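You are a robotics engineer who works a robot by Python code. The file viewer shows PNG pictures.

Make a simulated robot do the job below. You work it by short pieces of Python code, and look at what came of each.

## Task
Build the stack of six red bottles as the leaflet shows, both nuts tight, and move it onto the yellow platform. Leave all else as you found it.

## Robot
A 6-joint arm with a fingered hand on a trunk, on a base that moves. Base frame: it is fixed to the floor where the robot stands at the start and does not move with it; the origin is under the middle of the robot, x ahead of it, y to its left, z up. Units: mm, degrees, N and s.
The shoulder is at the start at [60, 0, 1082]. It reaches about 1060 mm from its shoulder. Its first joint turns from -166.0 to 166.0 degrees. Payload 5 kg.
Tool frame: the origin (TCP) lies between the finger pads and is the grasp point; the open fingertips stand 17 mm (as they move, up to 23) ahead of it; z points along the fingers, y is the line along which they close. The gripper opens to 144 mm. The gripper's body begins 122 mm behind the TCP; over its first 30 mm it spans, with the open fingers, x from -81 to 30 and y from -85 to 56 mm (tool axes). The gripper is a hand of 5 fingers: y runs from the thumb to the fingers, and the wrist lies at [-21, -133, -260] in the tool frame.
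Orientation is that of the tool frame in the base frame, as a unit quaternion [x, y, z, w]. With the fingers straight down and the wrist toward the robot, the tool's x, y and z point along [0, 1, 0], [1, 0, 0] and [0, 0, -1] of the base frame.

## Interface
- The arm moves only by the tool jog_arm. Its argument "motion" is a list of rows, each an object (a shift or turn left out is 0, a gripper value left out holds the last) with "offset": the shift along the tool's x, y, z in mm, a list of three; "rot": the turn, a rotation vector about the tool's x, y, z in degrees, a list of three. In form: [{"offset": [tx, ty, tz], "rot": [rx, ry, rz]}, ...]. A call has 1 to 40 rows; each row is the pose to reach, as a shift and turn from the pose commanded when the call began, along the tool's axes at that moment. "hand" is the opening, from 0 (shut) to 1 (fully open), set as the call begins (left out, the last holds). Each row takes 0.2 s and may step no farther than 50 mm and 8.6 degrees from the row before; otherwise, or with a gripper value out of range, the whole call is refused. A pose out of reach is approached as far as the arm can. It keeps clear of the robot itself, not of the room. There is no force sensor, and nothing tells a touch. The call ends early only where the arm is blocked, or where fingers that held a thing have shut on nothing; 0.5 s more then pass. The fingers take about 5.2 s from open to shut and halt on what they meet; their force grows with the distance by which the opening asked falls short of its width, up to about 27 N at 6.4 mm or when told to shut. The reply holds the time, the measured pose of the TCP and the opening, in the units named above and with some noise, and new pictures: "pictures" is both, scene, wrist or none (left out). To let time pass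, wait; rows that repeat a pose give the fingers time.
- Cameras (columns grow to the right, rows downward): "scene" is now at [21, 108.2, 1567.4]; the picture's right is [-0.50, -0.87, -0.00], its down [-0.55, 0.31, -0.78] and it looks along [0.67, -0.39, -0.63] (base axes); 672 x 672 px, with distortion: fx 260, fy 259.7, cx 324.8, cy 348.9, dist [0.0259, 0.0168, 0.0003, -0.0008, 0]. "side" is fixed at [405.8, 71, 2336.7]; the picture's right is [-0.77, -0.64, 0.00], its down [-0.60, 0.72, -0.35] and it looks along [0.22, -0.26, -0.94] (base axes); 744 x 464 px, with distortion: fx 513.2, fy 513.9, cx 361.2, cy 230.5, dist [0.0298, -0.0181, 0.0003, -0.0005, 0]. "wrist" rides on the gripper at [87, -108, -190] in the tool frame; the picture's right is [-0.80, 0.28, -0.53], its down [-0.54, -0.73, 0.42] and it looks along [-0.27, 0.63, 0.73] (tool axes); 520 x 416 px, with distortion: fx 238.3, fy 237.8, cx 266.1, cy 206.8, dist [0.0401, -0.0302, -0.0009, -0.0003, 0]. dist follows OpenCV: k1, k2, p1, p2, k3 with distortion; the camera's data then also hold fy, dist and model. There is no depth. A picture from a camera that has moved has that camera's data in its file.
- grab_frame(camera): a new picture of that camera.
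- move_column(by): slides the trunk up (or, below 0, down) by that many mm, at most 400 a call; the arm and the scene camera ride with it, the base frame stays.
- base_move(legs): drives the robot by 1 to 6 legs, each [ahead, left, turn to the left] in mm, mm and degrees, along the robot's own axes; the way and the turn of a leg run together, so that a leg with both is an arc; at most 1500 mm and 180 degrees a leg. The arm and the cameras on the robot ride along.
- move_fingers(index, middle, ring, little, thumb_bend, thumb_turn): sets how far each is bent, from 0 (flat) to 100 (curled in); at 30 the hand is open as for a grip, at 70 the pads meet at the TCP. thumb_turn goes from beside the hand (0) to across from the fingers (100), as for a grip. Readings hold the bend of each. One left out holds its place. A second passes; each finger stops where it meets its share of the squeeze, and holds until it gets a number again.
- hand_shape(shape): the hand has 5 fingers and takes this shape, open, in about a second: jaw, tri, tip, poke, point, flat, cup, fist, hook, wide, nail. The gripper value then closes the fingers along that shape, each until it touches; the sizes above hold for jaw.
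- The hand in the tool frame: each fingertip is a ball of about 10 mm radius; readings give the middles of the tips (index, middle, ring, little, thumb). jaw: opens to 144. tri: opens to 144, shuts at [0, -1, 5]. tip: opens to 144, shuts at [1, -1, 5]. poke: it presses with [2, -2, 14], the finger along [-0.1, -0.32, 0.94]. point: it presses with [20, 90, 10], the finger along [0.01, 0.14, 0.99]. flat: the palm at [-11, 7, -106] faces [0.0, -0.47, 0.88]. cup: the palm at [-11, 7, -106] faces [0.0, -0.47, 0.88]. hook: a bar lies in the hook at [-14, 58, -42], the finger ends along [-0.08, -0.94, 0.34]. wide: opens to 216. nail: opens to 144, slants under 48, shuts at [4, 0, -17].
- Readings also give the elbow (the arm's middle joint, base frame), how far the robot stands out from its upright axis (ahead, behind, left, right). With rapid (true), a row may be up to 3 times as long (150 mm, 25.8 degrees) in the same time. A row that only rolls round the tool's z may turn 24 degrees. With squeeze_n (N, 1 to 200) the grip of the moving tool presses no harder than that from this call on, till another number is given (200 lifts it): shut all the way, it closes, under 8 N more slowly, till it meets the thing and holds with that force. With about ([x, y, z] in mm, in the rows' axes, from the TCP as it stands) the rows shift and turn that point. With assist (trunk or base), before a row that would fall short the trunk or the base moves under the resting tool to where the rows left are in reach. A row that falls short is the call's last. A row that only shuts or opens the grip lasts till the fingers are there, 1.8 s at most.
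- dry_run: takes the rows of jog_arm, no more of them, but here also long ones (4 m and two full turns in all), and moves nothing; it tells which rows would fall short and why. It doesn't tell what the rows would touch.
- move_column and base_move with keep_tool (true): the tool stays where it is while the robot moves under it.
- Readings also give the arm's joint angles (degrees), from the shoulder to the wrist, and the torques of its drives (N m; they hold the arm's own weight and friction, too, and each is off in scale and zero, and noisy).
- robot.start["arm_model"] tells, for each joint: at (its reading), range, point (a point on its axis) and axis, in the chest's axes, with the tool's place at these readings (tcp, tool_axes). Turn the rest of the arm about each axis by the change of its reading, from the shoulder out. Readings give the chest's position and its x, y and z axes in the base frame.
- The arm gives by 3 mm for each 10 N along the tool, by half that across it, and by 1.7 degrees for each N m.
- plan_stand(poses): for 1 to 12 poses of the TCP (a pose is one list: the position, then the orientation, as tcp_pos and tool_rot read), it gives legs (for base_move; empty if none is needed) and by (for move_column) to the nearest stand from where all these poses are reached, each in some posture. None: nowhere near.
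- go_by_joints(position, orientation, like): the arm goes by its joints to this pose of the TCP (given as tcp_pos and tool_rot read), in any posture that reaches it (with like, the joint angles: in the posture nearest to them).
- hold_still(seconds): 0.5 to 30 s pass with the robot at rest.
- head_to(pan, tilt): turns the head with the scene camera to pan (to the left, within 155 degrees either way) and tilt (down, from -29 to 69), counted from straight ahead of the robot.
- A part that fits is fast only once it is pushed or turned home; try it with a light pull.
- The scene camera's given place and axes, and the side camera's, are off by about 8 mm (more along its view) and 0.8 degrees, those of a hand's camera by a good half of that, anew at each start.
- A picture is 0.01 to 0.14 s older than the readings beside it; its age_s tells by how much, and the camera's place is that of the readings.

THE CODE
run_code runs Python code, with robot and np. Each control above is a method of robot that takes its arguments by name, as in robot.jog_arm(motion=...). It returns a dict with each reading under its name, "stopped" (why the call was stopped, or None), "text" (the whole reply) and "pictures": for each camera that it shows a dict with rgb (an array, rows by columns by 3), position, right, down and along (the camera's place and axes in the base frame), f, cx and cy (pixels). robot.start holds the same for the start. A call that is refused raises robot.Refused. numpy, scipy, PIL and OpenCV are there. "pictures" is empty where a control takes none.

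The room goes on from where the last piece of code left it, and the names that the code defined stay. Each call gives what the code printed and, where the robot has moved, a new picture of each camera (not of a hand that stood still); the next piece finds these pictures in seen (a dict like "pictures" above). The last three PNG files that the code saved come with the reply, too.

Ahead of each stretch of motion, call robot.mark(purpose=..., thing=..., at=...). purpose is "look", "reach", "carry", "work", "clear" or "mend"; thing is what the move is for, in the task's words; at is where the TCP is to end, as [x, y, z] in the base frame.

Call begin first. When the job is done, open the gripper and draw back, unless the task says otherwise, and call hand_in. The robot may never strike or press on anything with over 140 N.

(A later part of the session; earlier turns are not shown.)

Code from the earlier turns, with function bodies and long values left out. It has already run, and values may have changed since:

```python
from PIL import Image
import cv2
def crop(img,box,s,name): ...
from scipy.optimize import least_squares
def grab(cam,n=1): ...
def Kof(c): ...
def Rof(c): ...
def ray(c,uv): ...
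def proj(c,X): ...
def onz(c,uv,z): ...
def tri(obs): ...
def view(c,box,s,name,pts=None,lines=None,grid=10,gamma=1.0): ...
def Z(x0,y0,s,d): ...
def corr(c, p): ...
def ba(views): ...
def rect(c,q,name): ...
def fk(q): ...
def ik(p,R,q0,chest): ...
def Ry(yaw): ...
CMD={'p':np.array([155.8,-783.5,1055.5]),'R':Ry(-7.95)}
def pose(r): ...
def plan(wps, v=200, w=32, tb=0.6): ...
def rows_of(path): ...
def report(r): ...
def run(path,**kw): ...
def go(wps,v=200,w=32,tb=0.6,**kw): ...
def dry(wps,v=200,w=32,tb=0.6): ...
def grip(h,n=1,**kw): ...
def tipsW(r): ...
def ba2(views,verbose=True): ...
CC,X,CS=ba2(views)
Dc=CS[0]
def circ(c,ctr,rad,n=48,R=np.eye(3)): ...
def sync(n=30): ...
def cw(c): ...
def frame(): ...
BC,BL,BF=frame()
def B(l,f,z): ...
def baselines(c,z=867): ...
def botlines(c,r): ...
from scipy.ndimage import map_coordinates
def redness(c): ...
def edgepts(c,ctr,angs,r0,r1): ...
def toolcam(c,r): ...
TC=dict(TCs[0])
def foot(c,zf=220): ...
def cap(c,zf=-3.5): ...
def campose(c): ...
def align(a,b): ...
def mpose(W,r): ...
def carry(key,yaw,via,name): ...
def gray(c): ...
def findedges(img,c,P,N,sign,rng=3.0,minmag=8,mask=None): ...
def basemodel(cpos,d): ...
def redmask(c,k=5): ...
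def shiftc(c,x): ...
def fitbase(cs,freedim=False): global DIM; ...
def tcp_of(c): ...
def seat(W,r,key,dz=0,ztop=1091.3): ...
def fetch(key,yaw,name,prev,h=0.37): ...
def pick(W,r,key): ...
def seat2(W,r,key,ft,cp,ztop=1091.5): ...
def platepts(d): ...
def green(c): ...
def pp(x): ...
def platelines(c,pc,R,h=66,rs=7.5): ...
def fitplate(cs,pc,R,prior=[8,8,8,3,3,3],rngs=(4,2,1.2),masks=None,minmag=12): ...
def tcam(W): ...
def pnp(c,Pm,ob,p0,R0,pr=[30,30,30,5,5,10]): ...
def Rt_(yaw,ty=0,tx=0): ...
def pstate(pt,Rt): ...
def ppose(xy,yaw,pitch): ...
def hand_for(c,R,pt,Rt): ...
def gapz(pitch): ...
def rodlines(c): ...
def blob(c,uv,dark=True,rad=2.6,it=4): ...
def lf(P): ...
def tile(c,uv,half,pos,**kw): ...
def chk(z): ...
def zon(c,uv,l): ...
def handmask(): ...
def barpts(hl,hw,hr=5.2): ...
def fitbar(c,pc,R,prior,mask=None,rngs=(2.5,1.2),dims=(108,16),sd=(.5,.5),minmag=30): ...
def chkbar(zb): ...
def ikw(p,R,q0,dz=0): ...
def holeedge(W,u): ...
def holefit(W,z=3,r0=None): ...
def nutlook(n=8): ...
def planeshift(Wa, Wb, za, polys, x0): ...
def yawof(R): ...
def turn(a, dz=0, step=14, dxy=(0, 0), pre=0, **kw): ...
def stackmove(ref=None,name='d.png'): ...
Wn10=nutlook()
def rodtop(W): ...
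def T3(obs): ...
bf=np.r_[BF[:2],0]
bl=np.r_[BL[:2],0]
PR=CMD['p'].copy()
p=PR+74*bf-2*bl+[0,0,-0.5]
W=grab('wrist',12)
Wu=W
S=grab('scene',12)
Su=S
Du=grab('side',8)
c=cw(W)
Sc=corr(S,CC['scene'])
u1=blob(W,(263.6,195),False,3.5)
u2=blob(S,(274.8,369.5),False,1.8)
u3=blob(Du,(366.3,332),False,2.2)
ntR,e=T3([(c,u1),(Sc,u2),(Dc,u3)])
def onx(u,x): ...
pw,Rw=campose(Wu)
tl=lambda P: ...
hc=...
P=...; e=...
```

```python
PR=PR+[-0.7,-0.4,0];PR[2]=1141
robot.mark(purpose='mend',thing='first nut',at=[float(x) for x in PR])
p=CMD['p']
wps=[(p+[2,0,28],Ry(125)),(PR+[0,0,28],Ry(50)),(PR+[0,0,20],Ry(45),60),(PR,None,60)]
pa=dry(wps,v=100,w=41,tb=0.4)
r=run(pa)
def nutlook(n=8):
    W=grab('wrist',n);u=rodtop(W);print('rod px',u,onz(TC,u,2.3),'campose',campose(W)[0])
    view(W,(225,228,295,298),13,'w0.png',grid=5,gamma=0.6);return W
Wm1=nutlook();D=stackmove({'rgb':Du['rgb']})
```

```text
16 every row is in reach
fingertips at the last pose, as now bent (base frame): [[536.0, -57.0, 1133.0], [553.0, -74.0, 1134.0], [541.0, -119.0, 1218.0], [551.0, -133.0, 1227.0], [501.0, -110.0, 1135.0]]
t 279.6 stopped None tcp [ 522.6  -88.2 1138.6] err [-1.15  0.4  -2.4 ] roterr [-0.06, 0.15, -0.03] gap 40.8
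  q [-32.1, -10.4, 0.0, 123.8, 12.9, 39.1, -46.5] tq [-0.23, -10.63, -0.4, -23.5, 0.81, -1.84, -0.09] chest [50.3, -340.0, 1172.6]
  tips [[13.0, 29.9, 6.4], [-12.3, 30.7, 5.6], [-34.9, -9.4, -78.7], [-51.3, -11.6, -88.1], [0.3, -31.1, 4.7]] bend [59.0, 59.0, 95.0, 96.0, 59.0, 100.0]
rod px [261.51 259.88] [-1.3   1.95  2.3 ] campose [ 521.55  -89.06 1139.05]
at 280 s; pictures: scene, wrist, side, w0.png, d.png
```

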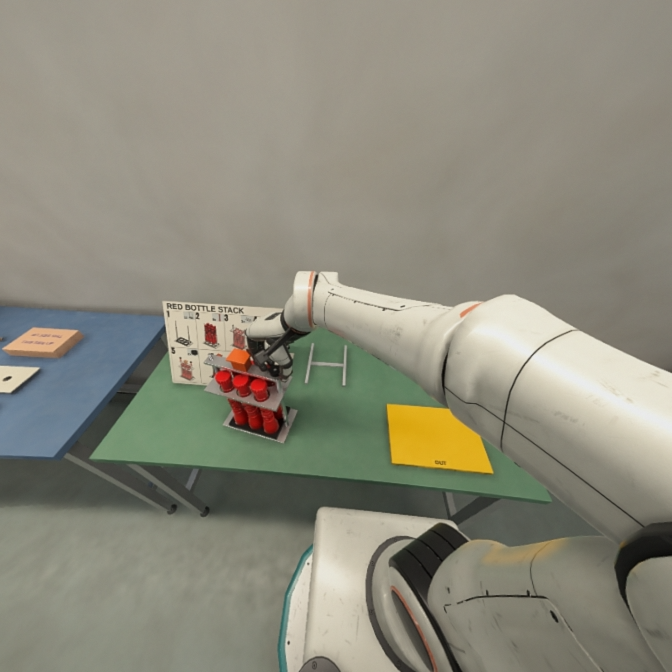

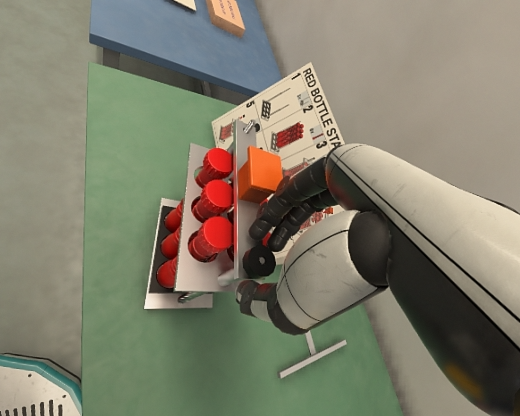

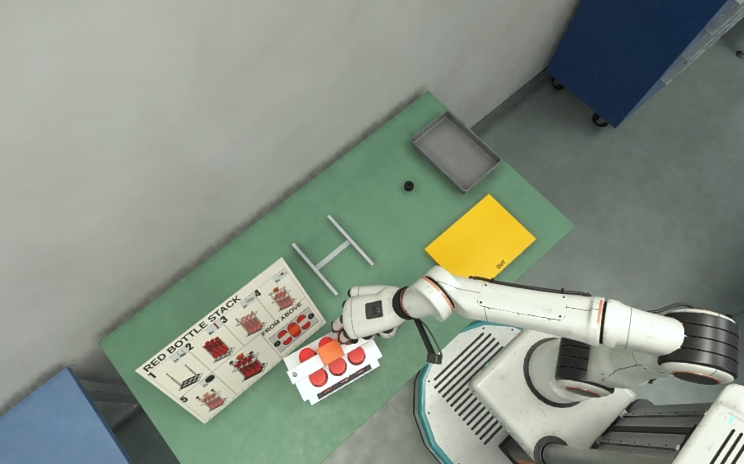

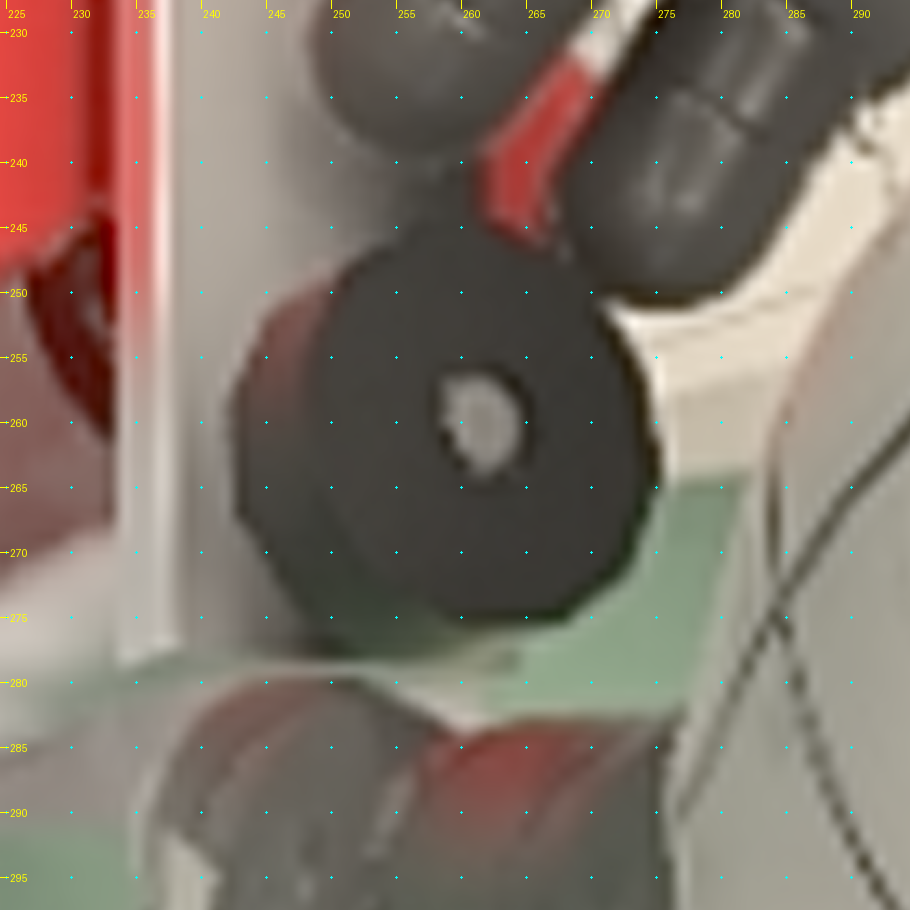

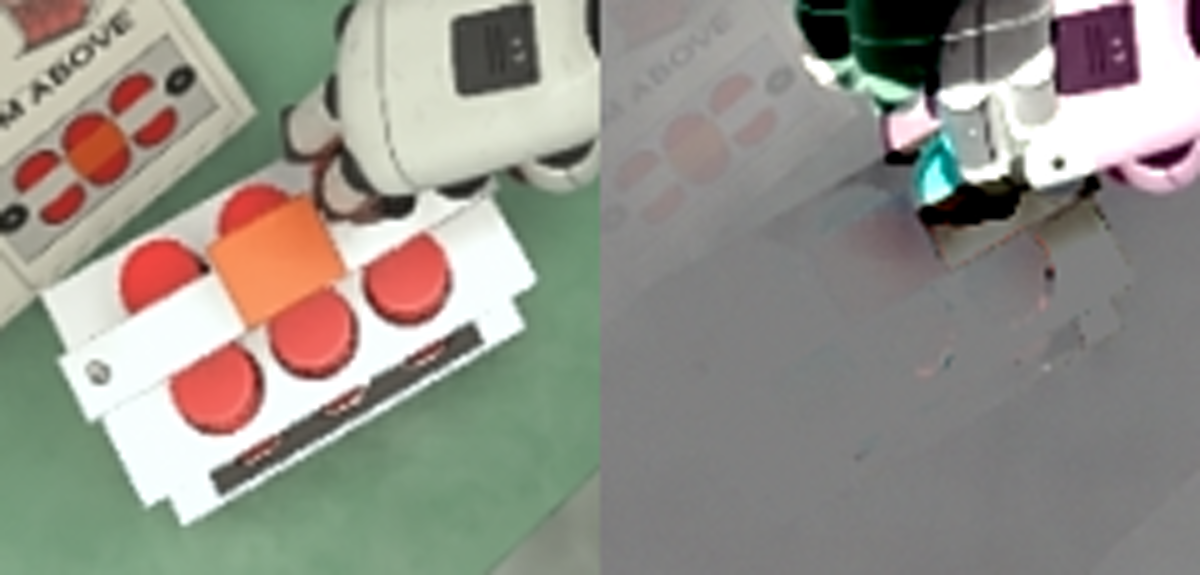

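```python
robot.mark(purpose='work',thing='first nut',at=[524,-88,1137])
r=grip(0.0,1,squeeze_n=14)
Wm2=nutlook()
r=turn(105,dz=-1.5,dxy=(0.5,0.25))
Wm3=nutlook();D=stackmove({'rgb':Du['rgb']})
def strip(Ws,name='strip.png',g=0.55):
    ims=[]
    for w in Ws:
        view(w,(232,238,282,288),9,'_t.jpg',grid=0,gamma=g);ims.append(np.array(Image.open('_t.jpg')))
    while len(ims)%3: ims.append(ims[0]*0)
    Image.fromarray(np.vstack([np.hstack(ims[i:i+3]) for i in range(0,len(ims),3)])).save(name)
strip([Wm2,Wm3,Wn10])
```

```text
t 281.3 stopped None tcp [ 522.3  -88.2 1138.4] err [-1.45  0.4  -2.6 ] roterr [0.09, 0.21, 0.08] gap 22.3
  q [-32.1, -10.4, 0.0, 123.8, 13.0, 39.1, -46.7] tq [-0.07, -10.87, 0.02, -24.47, 0.68, -2.14, -0.11] chest [50.2, -340.0, 1172.6]
  tips [[12.1, 20.0, 7.0], [-13.1, 20.9, 4.7], [-35.6, -10.0, -86.0], [-51.3, -10.3, -94.6], [0.0, -23.5, 4.3]] bend [64.0, 65.0, 99.0, 100.0, 64.0, 100.0]
rod px [261.96 259.97] [-1.8   2.13  2.3 ] campose [ 521.29  -89.06 1138.82]
t 283.7 stopped None tcp [ 523.8  -85.8 1139.7] err [-0.45  2.55  0.2 ] roterr [-0.15, -0.75, -0.2] gap 20.5
  q [-56.2, 9.0, 0.0, 102.9, -66.4, 99.6, 87.3] tq [0.83, -15.37, -0.39, -18.47, -2.33, 0.1, -0.11] chest [48.9, -338.9, 1172.3]
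  tips [[13.2, 19.3, 5.6], [-12.1, 19.9, 5.3], [-34.5, -6.1, -92.7], [-52.8, -8.7, -99.9], [-0.3, -23.1, 3.9]] bend [64.0, 65.0, 100.0, 100.0, 64.0, 100.0]
rod px [262.14 259.68] [-1.88  2.51  2.3 ] campose [ 523.61  -86.33 1138.46]
at 284 s; pictures: scene, wrist, side, w0.png, d.png, strip.png
```

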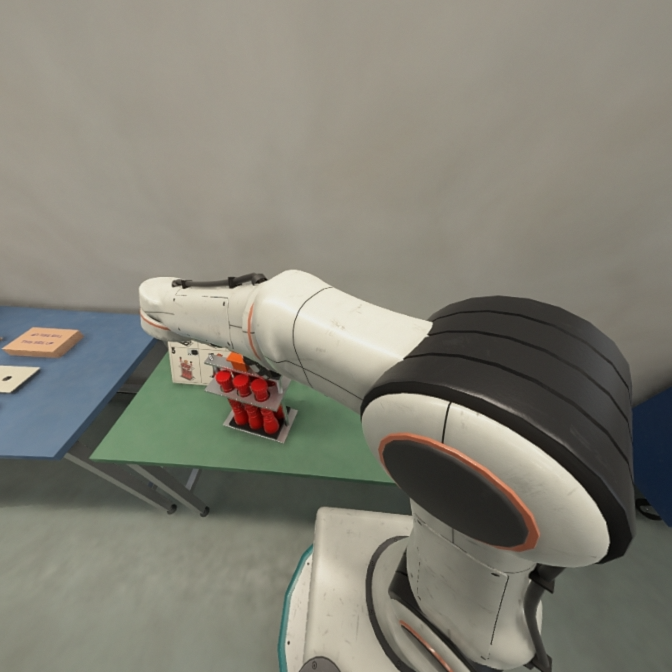

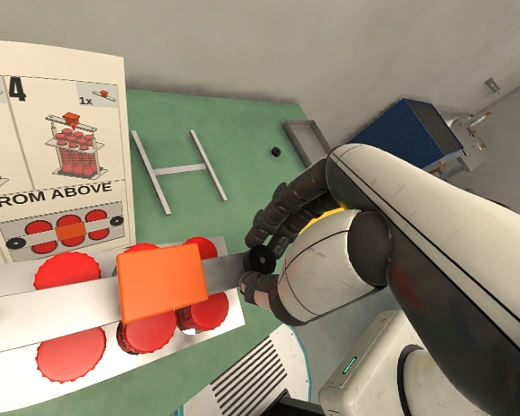

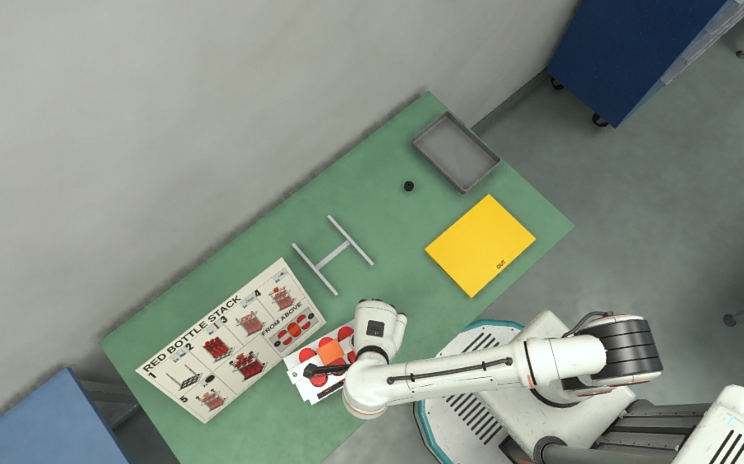

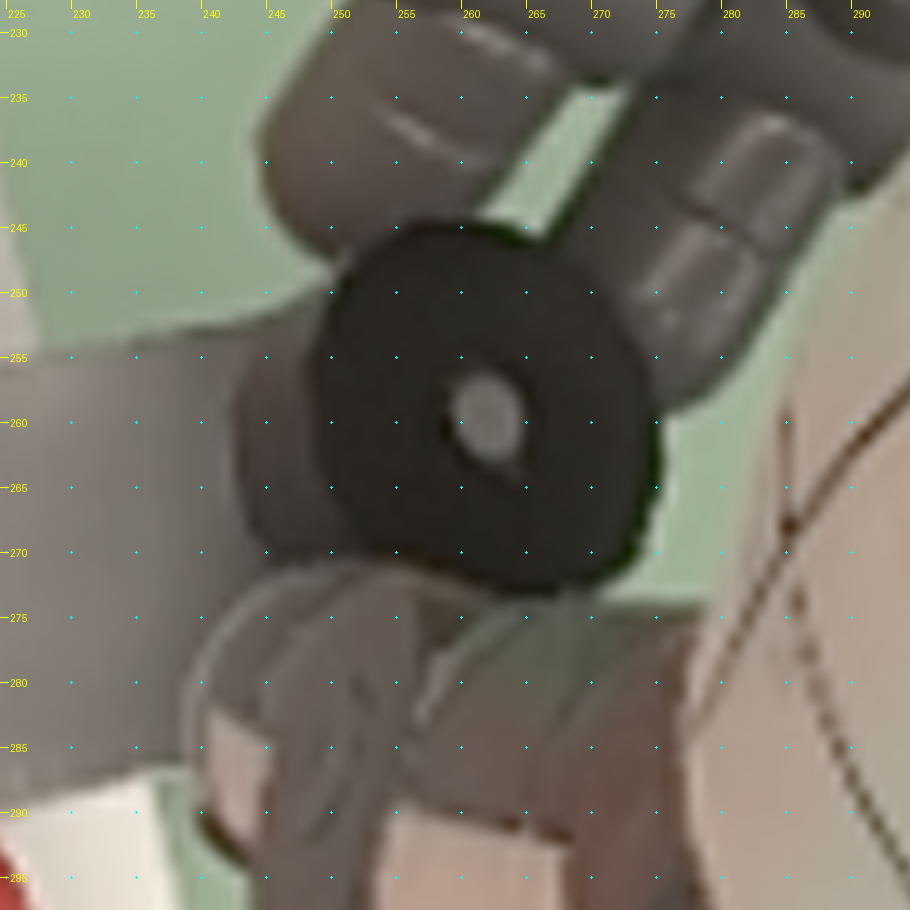

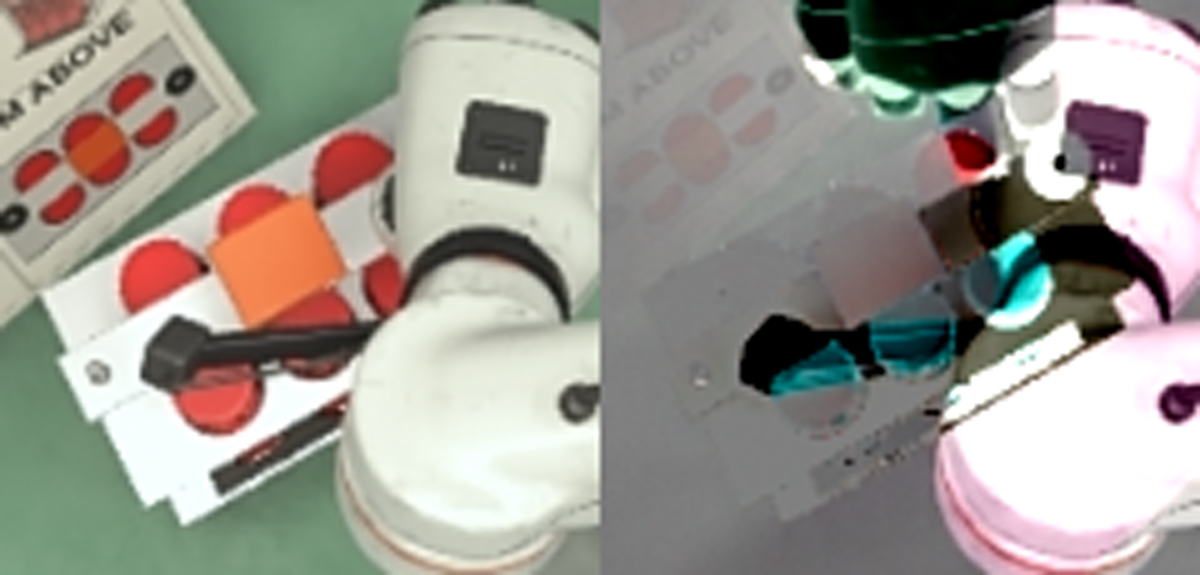

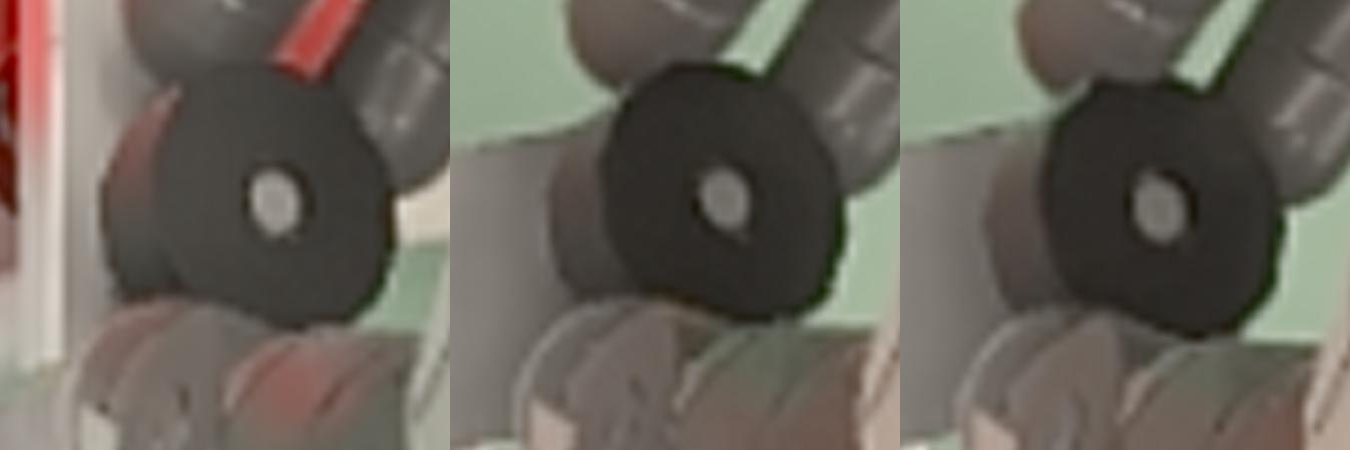

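```python
r=turn(120,dz=-0.3,dxy=(-0.4,-0.3))
Wm4=nutlook();D=stackmove({'rgb':Du['rgb']});strip([Wm2,Wm3,Wm4])
```

```text
t 286.0 stopped None tcp [ 523.3  -88.  1137.3] err [-0.55  0.65 -1.9 ] roterr [-0.73, 0.24, -0.16] gap 23.9
  q [-35.2, 29.7, 0.0, 74.4, -37.8, 140.7, 153.9] tq [-0.6, -19.71, -0.17, -17.41, 0.88, 2.63, -0.08] chest [50.7, -338.5, 1170.7]
  tips [[13.0, 19.3, 4.5], [-12.1, 19.9, 5.3], [-34.5, -6.1, -92.7], [-52.8, -8.7, -99.9], [-0.2, -23.4, 4.2]] bend [65.0, 65.0, 100.0, 100.0, 63.0, 100.0]
rod px [262.56 259.29] [-2.16  3.12  2.3 ] campose [ 525.94  -87.85 1137.42]
at 286 s; pictures: scene, wrist, side, w0.png, d.png, strip.png
```

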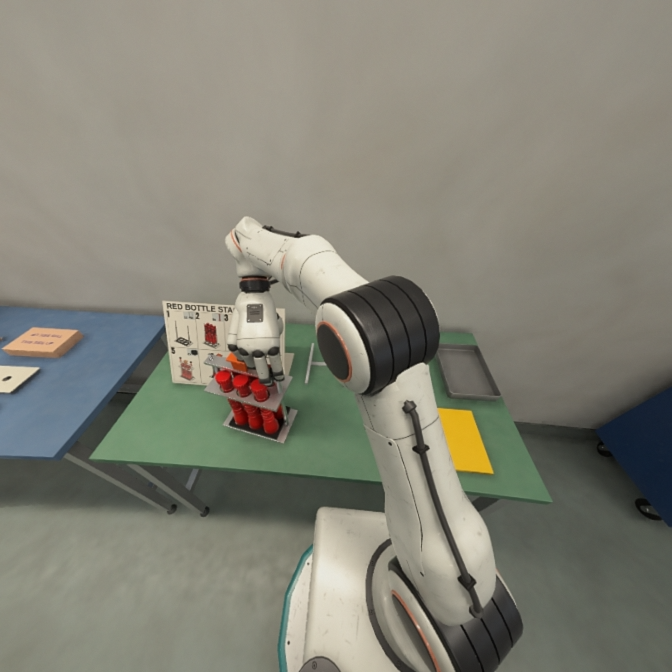

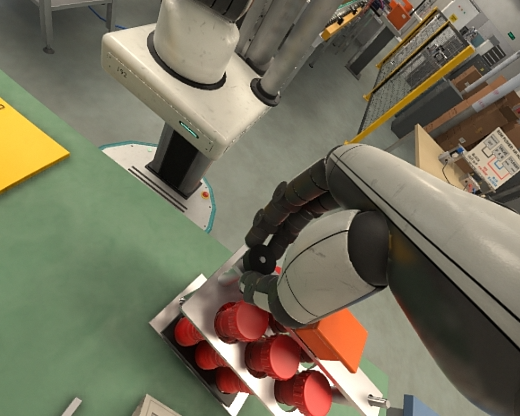

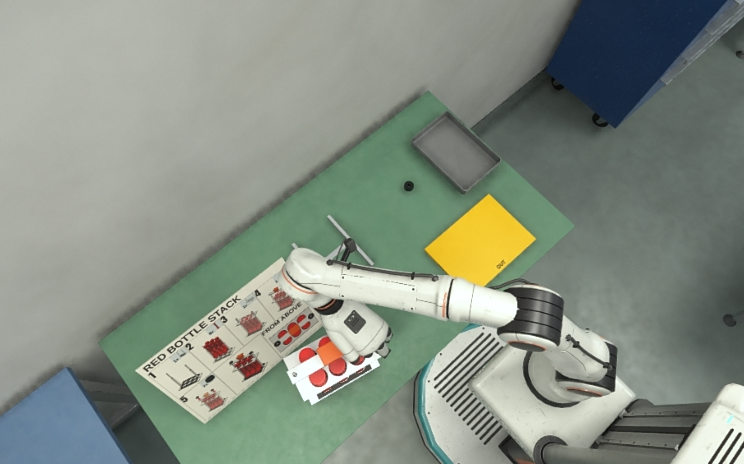

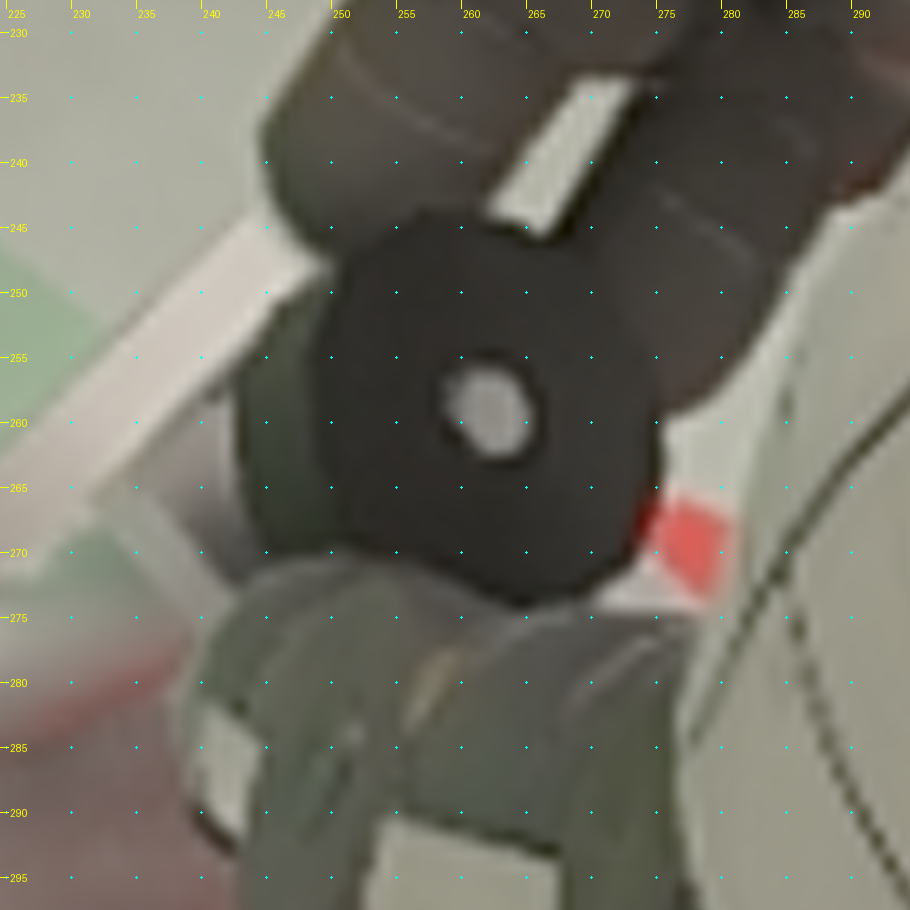

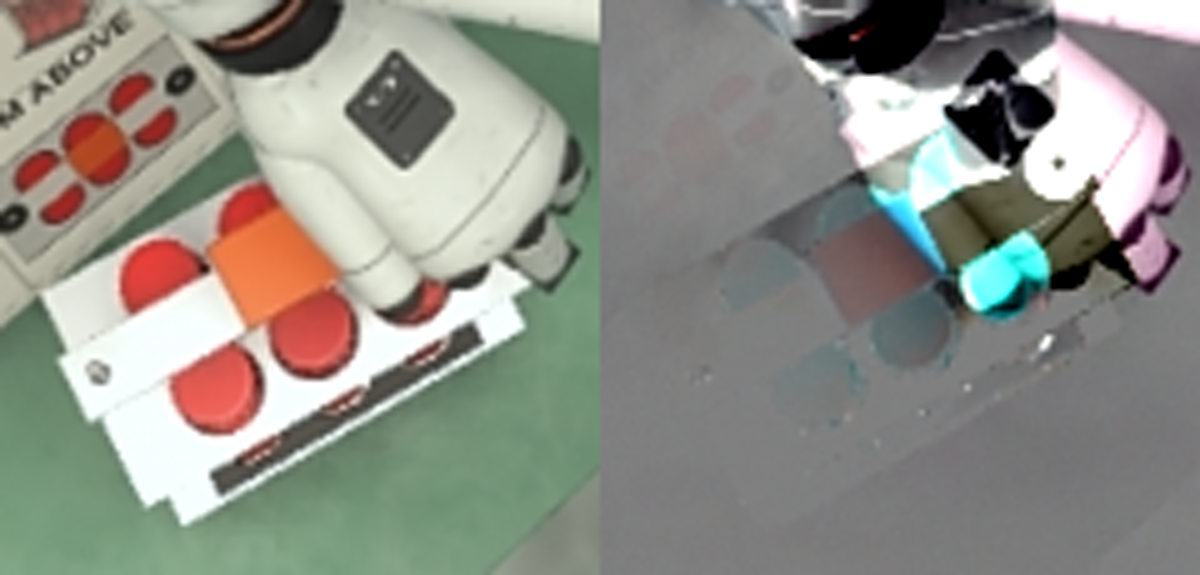

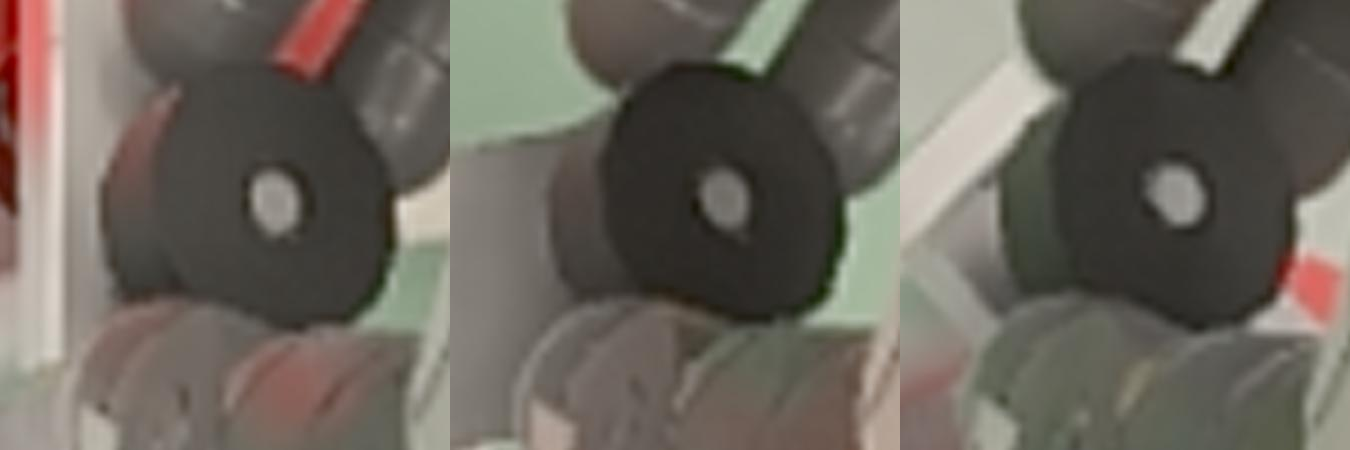

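```python
def nutfit(W,zt=1.0,verbose=True):
    # match a 12-sided top face (and the hole) to colour edges; gives centre, phase and rod stick-out
    im=255*(np.clip(W['rgb'],1,255)/255)**.5;u=rodtop(W);c0=onz(TC,u,zt)
    an=np.radians(np.arange(0,360,2.5));rs=np.arange(11.5,18.5,.1)
    def edge(c):
        P=c+rs[None,:,None]*np.stack([np.cos(an),np.sin(an),0*an],1)[:,None,:];uv=proj(TC,P.reshape(-1,3))
        v=np.stack([map_coordinates(im[...,k],[uv[:,1],uv[:,0]],order=3) for k in range(3)],1).reshape(len(an),len(rs),3)
        g=np.linalg.norm(np.gradient(v,axis=1),axis=2);i=g.argmax(1);return rs[i],g.max(1)*10
    c=c0.copy()
    for it in range(2):
        re,mag=edge(c);ad=np.degrees(an);ok=(mag>15)&~((ad>262)&(ad<325))&(re>12.5)&(re<17.5)
        Q=c[:2]+re[:,None]*np.stack([np.cos(an),np.sin(an)],1)
        def f(x):
            d=Q[ok]-x[:2];a=(np.degrees(np.arctan2(d[:,1],d[:,0]))-x[3])%30-15
            return np.linalg.norm(d,axis=1)*np.cos(np.radians(a))-x[2]
        S_=[least_squares(f,[*c[:2],15,ph],loss='cauchy',f_scale=.15) for ph in (2,9,17,24)];s=min(S_,key=lambda s:s.cost);c[:2]=s.x[:2]
    d=ray(TC,u);o=TC['position'];t=((c-o)[:2]@d[:2])/(d[:2]@d[:2]);P=o+t*d
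    if verbose: print('ctr',np.round(c[:2],2),'apothem %.2f phase %.1f rod out %.1f (side miss %.1f) med %.2f n %d'%(s.x[2],s.x[3]%30,zt-P[2],np.linalg.norm(P[:2]-c[:2]),np.median(abs(s.fun)),ok.sum()))
    return c,s.x[3]%30,zt-P[2]
for nm in 'Wn7 Wn8 Wn9 Wn10 Wn11 Wn12 Wm1 Wm2 Wm3 Wm4'.split(): print(nm,end=' ');nutfit(globals()[nm])
```

```text
Wn7 ctr [ 0.23 -0.16] apothem 15.34 phase 11.8 rod out -1.8 (side miss 0.4) med 0.23 n 104
Wn8 ctr [0.3  0.32] apothem 15.44 phase 9.2 rod out -2.2 (side miss 0.5) med 0.26 n 98
Wn9 ctr [-0.6   0.36] apothem 15.43 phase 6.8 rod out -1.8 (side miss 0.0) med 0.18 n 105
Wn10 ctr [-0.42  0.25] apothem 15.26 phase 6.5 rod out -1.3 (side miss 0.1) med 0.23 n 107
Wn11 ctr [-0.53 -0.11] apothem 15.63 phase 9.2 rod out -1.1 (side miss 0.7) med 0.21 n 108
Wn12 ctr [-0.23  0.28] apothem 15.40 phase 8.5 rod out -0.4 (side miss 0.1) med 0.23 n 97
Wm1 ctr [-1.08  1.58] apothem 15.50 phase 15.6 rod out -0.7 (side miss 0.1) med 0.11 n 102
Wm2 ctr [-1.47  2.03] apothem 15.53 phase 16.3 rod out -0.9 (side miss 0.2) med 0.14 n 104
Wm3 ctr [-1.36  1.99] apothem 15.53 phase 13.8 rod out -0.3 (side miss 0.1) med 0.13 n 109
Wm4 ctr [-1.3   2.58] apothem 15.65 phase 16.3 rod out 0.0 (side miss 0.3) med 0.16 n 93
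at 286 s; pictures: none, as the robot has not moved
```

```python
def shiftL(D,ref):
    # shift (px) of the stack's near-left corner region in the side picture
    a=gray(ref)[385:410,296:322].astype(np.float32);b=gray(D)[385:410,296:322].astype(np.float32)
    M=np.eye(2,3,dtype=np.float32)
    try: cc,M=cv2.findTransformECC(a,b,M,cv2.MOTION_TRANSLATION,(3,50,1e-5),None,3)
    except Exception: return np.array([9,9.]),0
    return M[:,2],cc
r=grip(0.27,1)
r=turn(-225,dz=0.8,step=18)
Wm5=nutlook(4);c5=nutfit(Wm5);sh,cc=shiftL(grab('side',2),Du);print(sh,cc)
if np.linalg.norm(c5[0][:2]-[-0.5,1])<2.5 and np.linalg.norm(sh)<0.7:
    r=grip(0.0,1,squeeze_n=10)
    r=turn(225,dz=-1.2,step=16)
    Wm6=nutlook();nutfit(Wm6);D=stackmove(Du);print(shiftL(D,Du));strip([Wm5,Wm6])
```

```text
t 287.5 stopped None tcp [ 524.1  -88.7 1137.8] err [ 0.25 -0.05 -1.4 ] roterr [-0.24, 0.24, -0.16] gap 39.9
  q [-35.1, 29.5, 0.0, 74.7, -37.3, 140.3, 153.8] tq [-0.18, -20.03, -0.25, -18.01, 0.88, 2.53, -0.08] chest [50.6, -338.3, 1170.8]
  tips [[12.3, 30.0, 5.3], [-11.8, 29.3, 6.7], [-35.3, -8.8, -80.3], [-52.1, -12.1, -87.7], [-0.4, -31.0, 3.4]] bend [59.0, 59.0, 96.0, 96.0, 59.0, 100.0]
t 291.1 stopped None tcp [ 524.   -88.1 1138.7] err [ 0.15  0.55 -1.3 ] roterr [-0.04, -0.11, 0.08] gap 39.5
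  q [-32.1, -10.5, 0.0, 124.0, 12.8, 38.7, -46.3] tq [-0.17, -10.59, -0.14, -23.38, 0.75, -1.71, -0.09] chest [49.2, -339.3, 1172.0]
  tips [[12.6, 29.5, 5.3], [-11.8, 29.3, 6.7], [-34.6, -9.8, -79.2], [-50.9, -11.5, -87.5], [-0.4, -31.0, 3.4]] bend [59.0, 59.0, 95.0, 96.0, 58.0, 100.0]
rod px [261.38 258.91] [-0.82  2.79  2.3 ] campose [ 523.9   -88.85 1138.08]
ctr [-0.22  1.92] apothem 15.55 phase 1.2 rod out 0.2 (side miss 0.1) med 0.11 n 94
[-0.02 -0.01] 0.999600410254607
t 292.6 stopped None tcp [ 523.2  -85.9 1137.7] err [-0.65  2.75 -2.3 ] roterr [-0.04, -0.11, -0.03] gap 23.0
  q [-32.1, -10.4, 0.0, 124.0, 13.0, 38.6, -46.3] tq [0.64, -11.09, -0.38, -21.96, 0.68, -1.49, -0.14] chest [49.4, -339.1, 1172.0]
  tips [[12.1, 19.6, 5.4], [-12.1, 19.1, 6.0], [-34.9, -9.9, -85.0], [-51.1, -11.1, -94.2], [0.0, -24.3, 3.9]] bend [64.0, 65.0, 98.0, 99.0, 62.0, 100.0]
t 296.4 stopped None tcp [ 522.3  -86.8 1137.4] err [-1.55  1.85 -1.4 ] roterr [-0.65, 0.32, -0.16] gap 22.6
  q [-35.3, 29.5, 0.0, 74.7, -37.6, 140.3, 154.1] tq [0.23, -19.55, -0.14, -18.52, 0.82, 2.36, -0.09] chest [49.8, -338.2, 1171.1]
  tips [[12.8, 19.0, 6.0], [-13.1, 19.1, 6.2], [-36.1, -6.2, -92.8], [-52.4, -7.2, -100.0], [0.0, -24.3, 3.9]] bend [65.0, 65.0, 100.0, 100.0, 62.0, 100.0]
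rod px [262.19 259.84] [-1.98  2.38  2.3 ] campose [ 523.55  -87.15 1136.89]
ctr [-0.74  1.16] apothem 15.56 phase 29.7 rod out 1.1 (side miss 0.2) med 0.15 n 92
(array([-0.02, -0.02], dtype=float32), 0.9994884958754147)
at 296 s; pictures: scene, wrist, side, w0.png, d.png, strip.png
```

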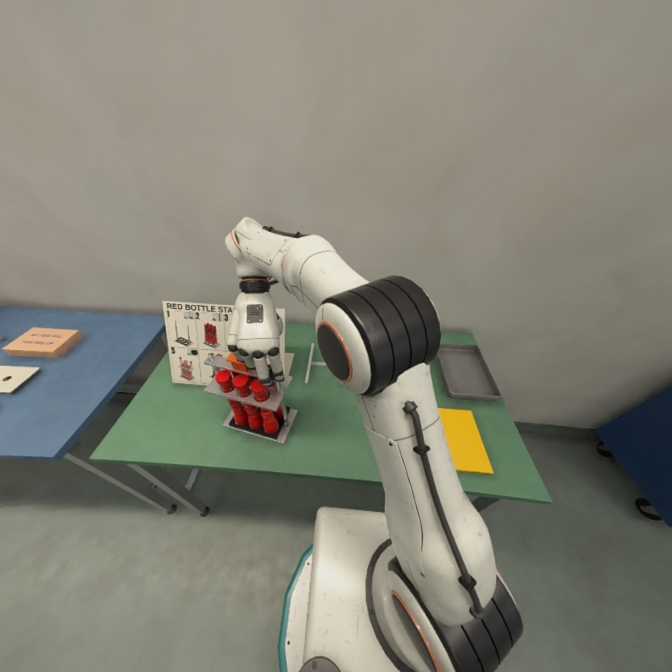

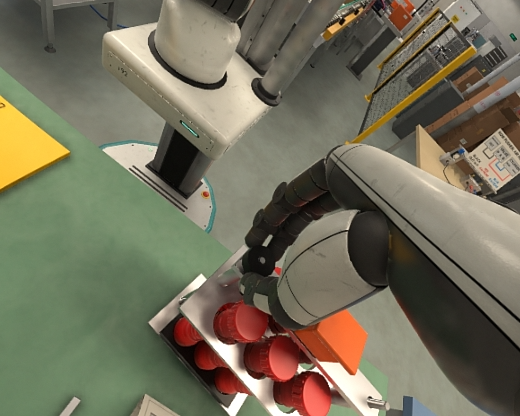

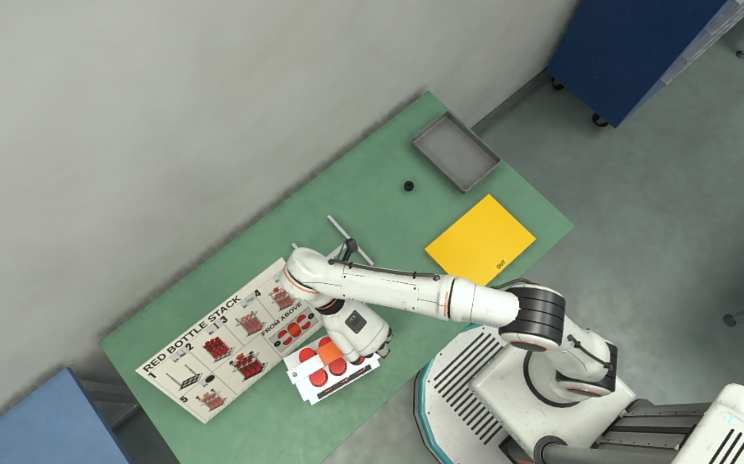

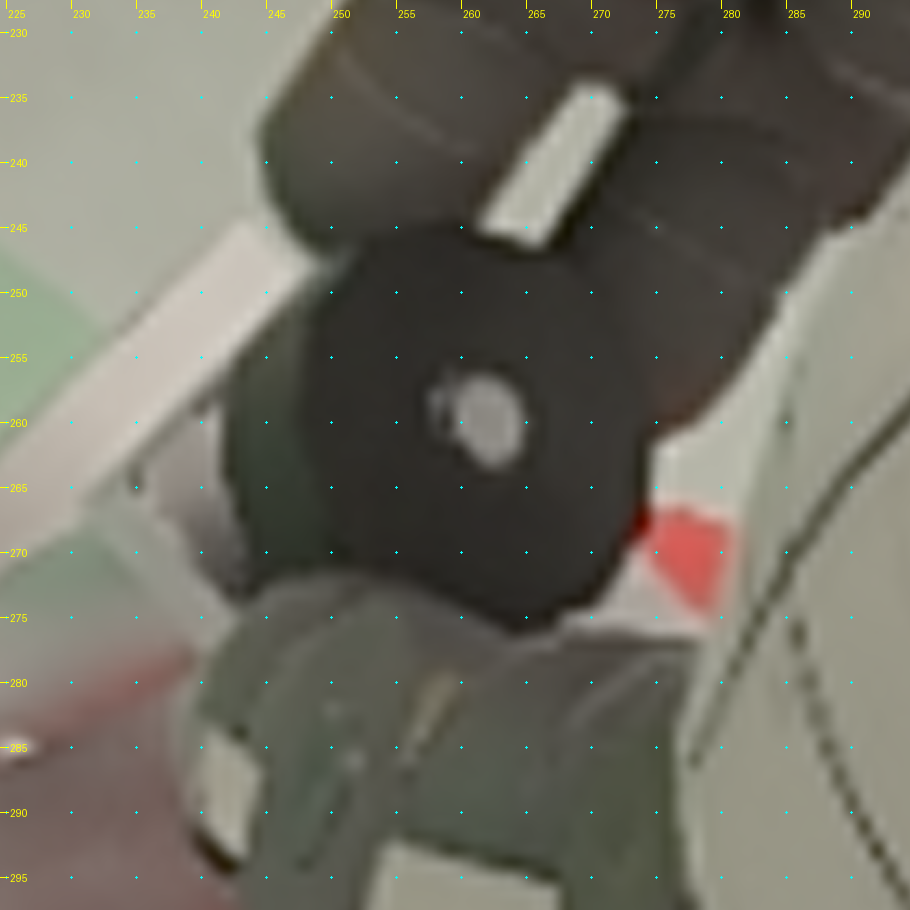

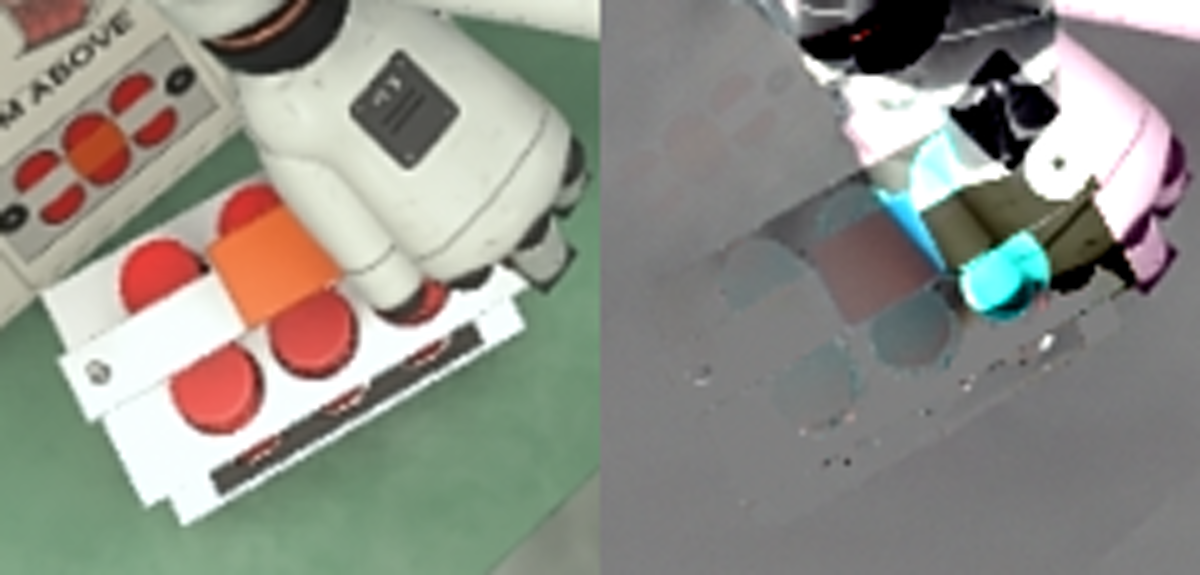

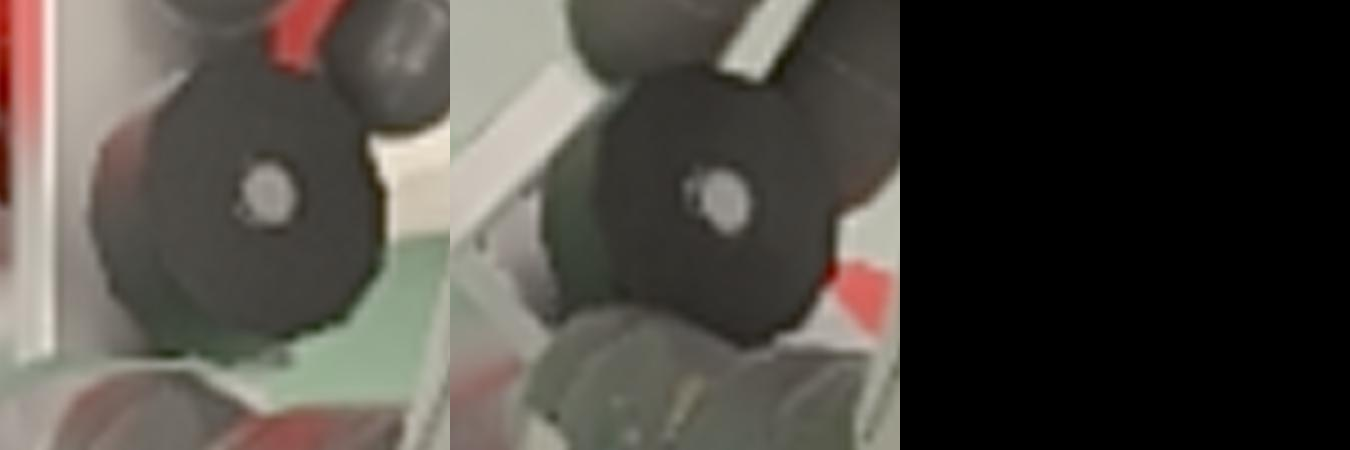

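```python
def stroke(a,up,dn,ref,sq=10,sf=shiftL,zt=2.0):
    r=grip(0.27,1)
    r=turn(-a,dz=up,step=18)
    Wa=nutlook(4);c5=nutfit(Wa,zt);sh,cc=sf(grab('side',2),ref);print(sh,cc)
    if np.linalg.norm(c5[0][:2]-[-0.5,1])<2.8 and np.linalg.norm(sh)<0.7:
        r=grip(0.0,1,squeeze_n=sq)
        r=turn(a,dz=-dn,step=16)
        Wb=nutlook();nutfit(Wb,zt);D=stackmove(ref);print(sf(D,ref));strip([Wa,Wb]);return Wa,Wb
    return Wa,None
Wm7,Wm8=stroke(225,0.3,0.6,Du)
```

```text
t 297.9 stopped None tcp [ 522.1  -87.5 1136.9] err [-1.75  1.15 -1.9 ] roterr [-0.32, -0.0, 0.16] gap 39.6
  q [-35.2, 29.3, 0.0, 74.9, -37.2, 139.9, 154.1] tq [-0.26, -20.14, -0.28, -18.19, 0.91, 2.46, -0.14] chest [50.0, -338.0, 1171.1]
  tips [[13.2, 29.7, 5.4], [-13.0, 30.7, 5.9], [-35.0, -9.1, -83.0], [-51.8, -10.8, -90.9], [0.4, -30.6, 3.5]] bend [59.0, 59.0, 97.0, 98.0, 58.0, 100.0]
t 301.6 stopped None tcp [ 524.4  -87.2 1138.1] err [ 0.55  1.45 -1.  ] roterr [0.04, -0.51, -0.03] gap 36.9
  q [-32.2, -10.5, 0.0, 124.1, 13.0, 38.2, -46.3] tq [-0.94, -10.44, -0.35, -20.4, 1.0, -0.52, -0.09] chest [49.6, -338.6, 1171.1]
  tips [[12.2, 28.9, 5.4], [-13.0, 30.7, 5.9], [-34.7, -10.3, -79.3], [-52.1, -11.6, -87.8], [-0.1, -30.9, 5.5]] bend [59.0, 59.0, 95.0, 96.0, 60.0, 100.0]
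rod px [259.97 258.11] [0.9  2.73 2.3 ] campose [ 522.29  -89.12 1138.61]
ctr [3.9  5.17] apothem 14.34 phase 11.8 rod out -0.4 (side miss 3.9) med 0.39 n 54
[1.94 4.79] 0.7952854597784412
at 302 s; pictures: scene, wrist, side, w0.png
```

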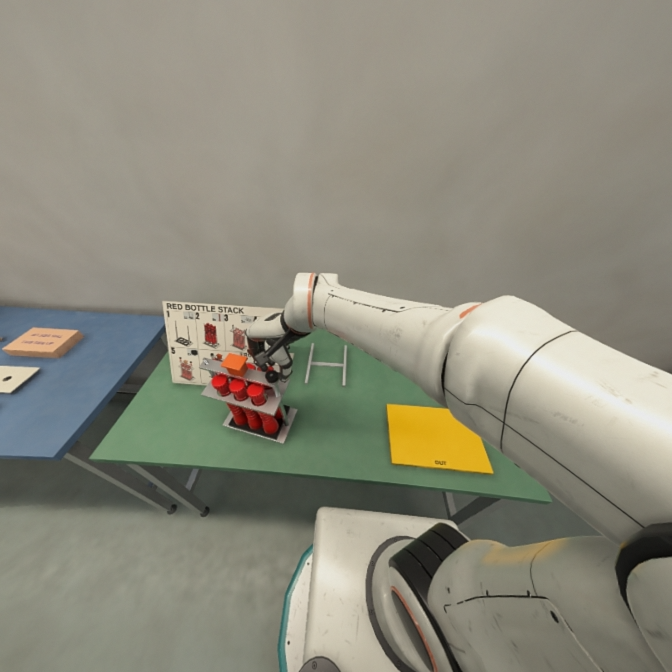

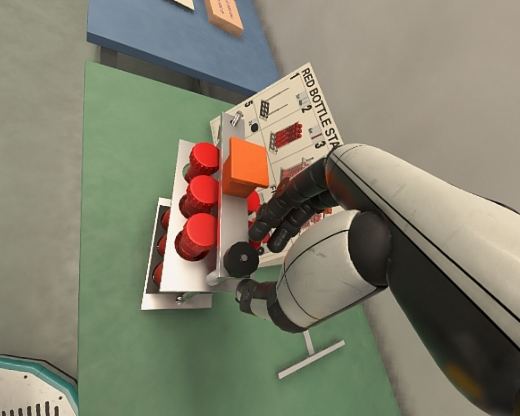

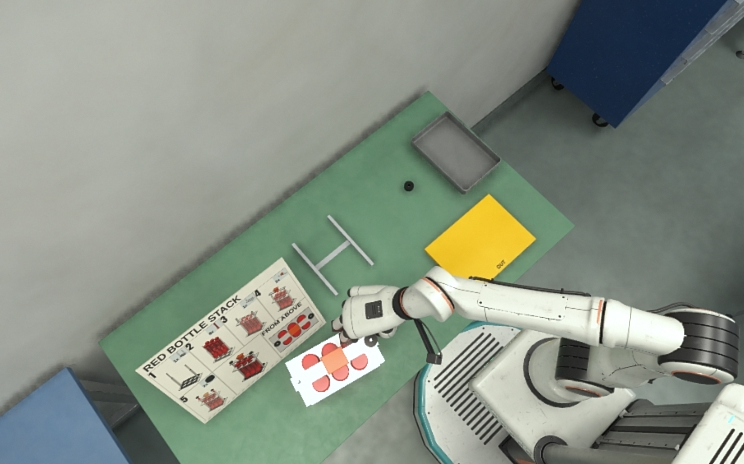

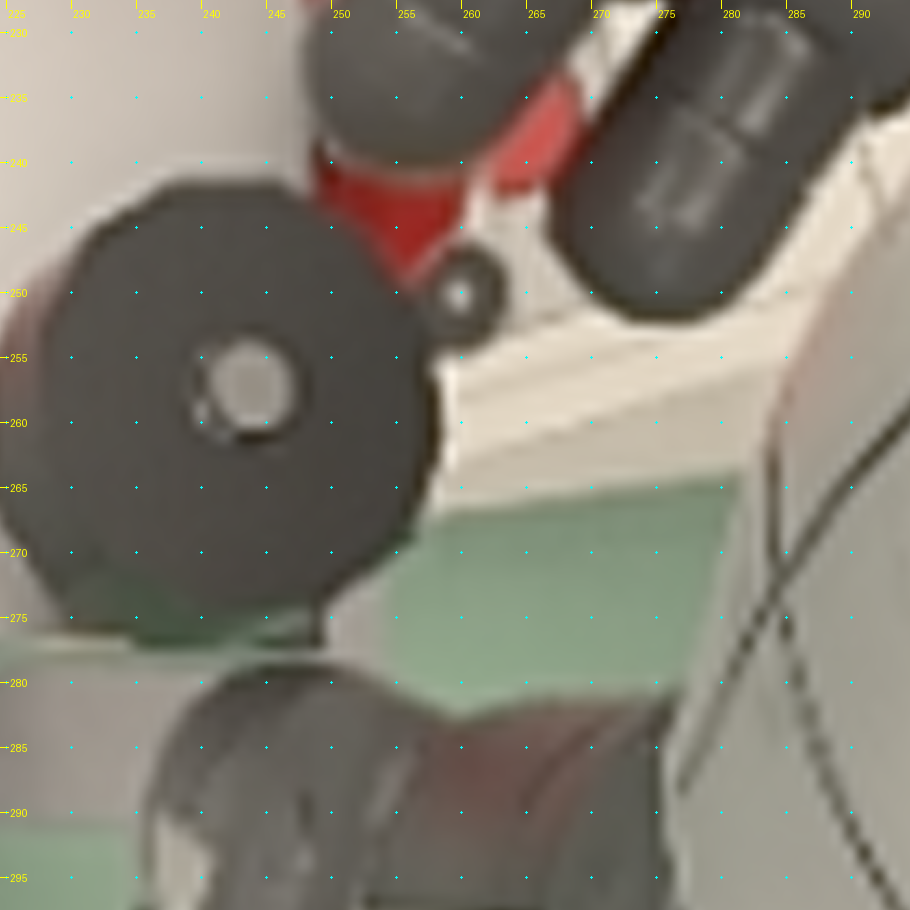

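```python
robot.mark(purpose='mend',thing='tilted stack',at=[float(x) for x in CMD['p']])
r=turn(42,dz=1.0,step=4.5)
Wm7=nutlook();nutfit(Wm7,2);D=stackmove(Du);print(shiftL(D,Du),CMD['p'],yawof(CMD['R']))
```

```text
t 304.3 stopped None tcp [ 522.7  -87.7 1139.3] err [-1.15  0.95 -0.8 ] roterr [0.25, -0.07, -0.08] gap 36.3
  q [-47.3, -10.9, 0.0, 124.5, -45.8, 46.6, 45.4] tq [-0.41, -11.21, -0.19, -22.63, -1.44, -1.9, -0.07] chest [50.4, -338.3, 1171.5]
  tips [[13.6, 30.0, 5.8], [-13.0, 30.7, 5.9], [-34.7, -10.3, -79.3], [-52.1, -11.6, -87.8], [-0.1, -30.9, 5.5]] bend [59.0, 59.0, 95.0, 96.0, 60.0, 100.0]
rod px [261.91 259.71] [-1.66  2.34  2.3 ] campose [ 523.06  -87.43 1137.88]
ctr [-0.95  1.63] apothem 15.57 phase 1.8 rod out 1.1 (side miss 0.1) med 0.10 n 104
(array([-0.02, -0.02], dtype=float32), 0.999359575893075) [ 523.85  -88.65 1140.1 ] 3.0000000000000195
at 304 s; pictures: scene, wrist, side, w0.png, d.png
```

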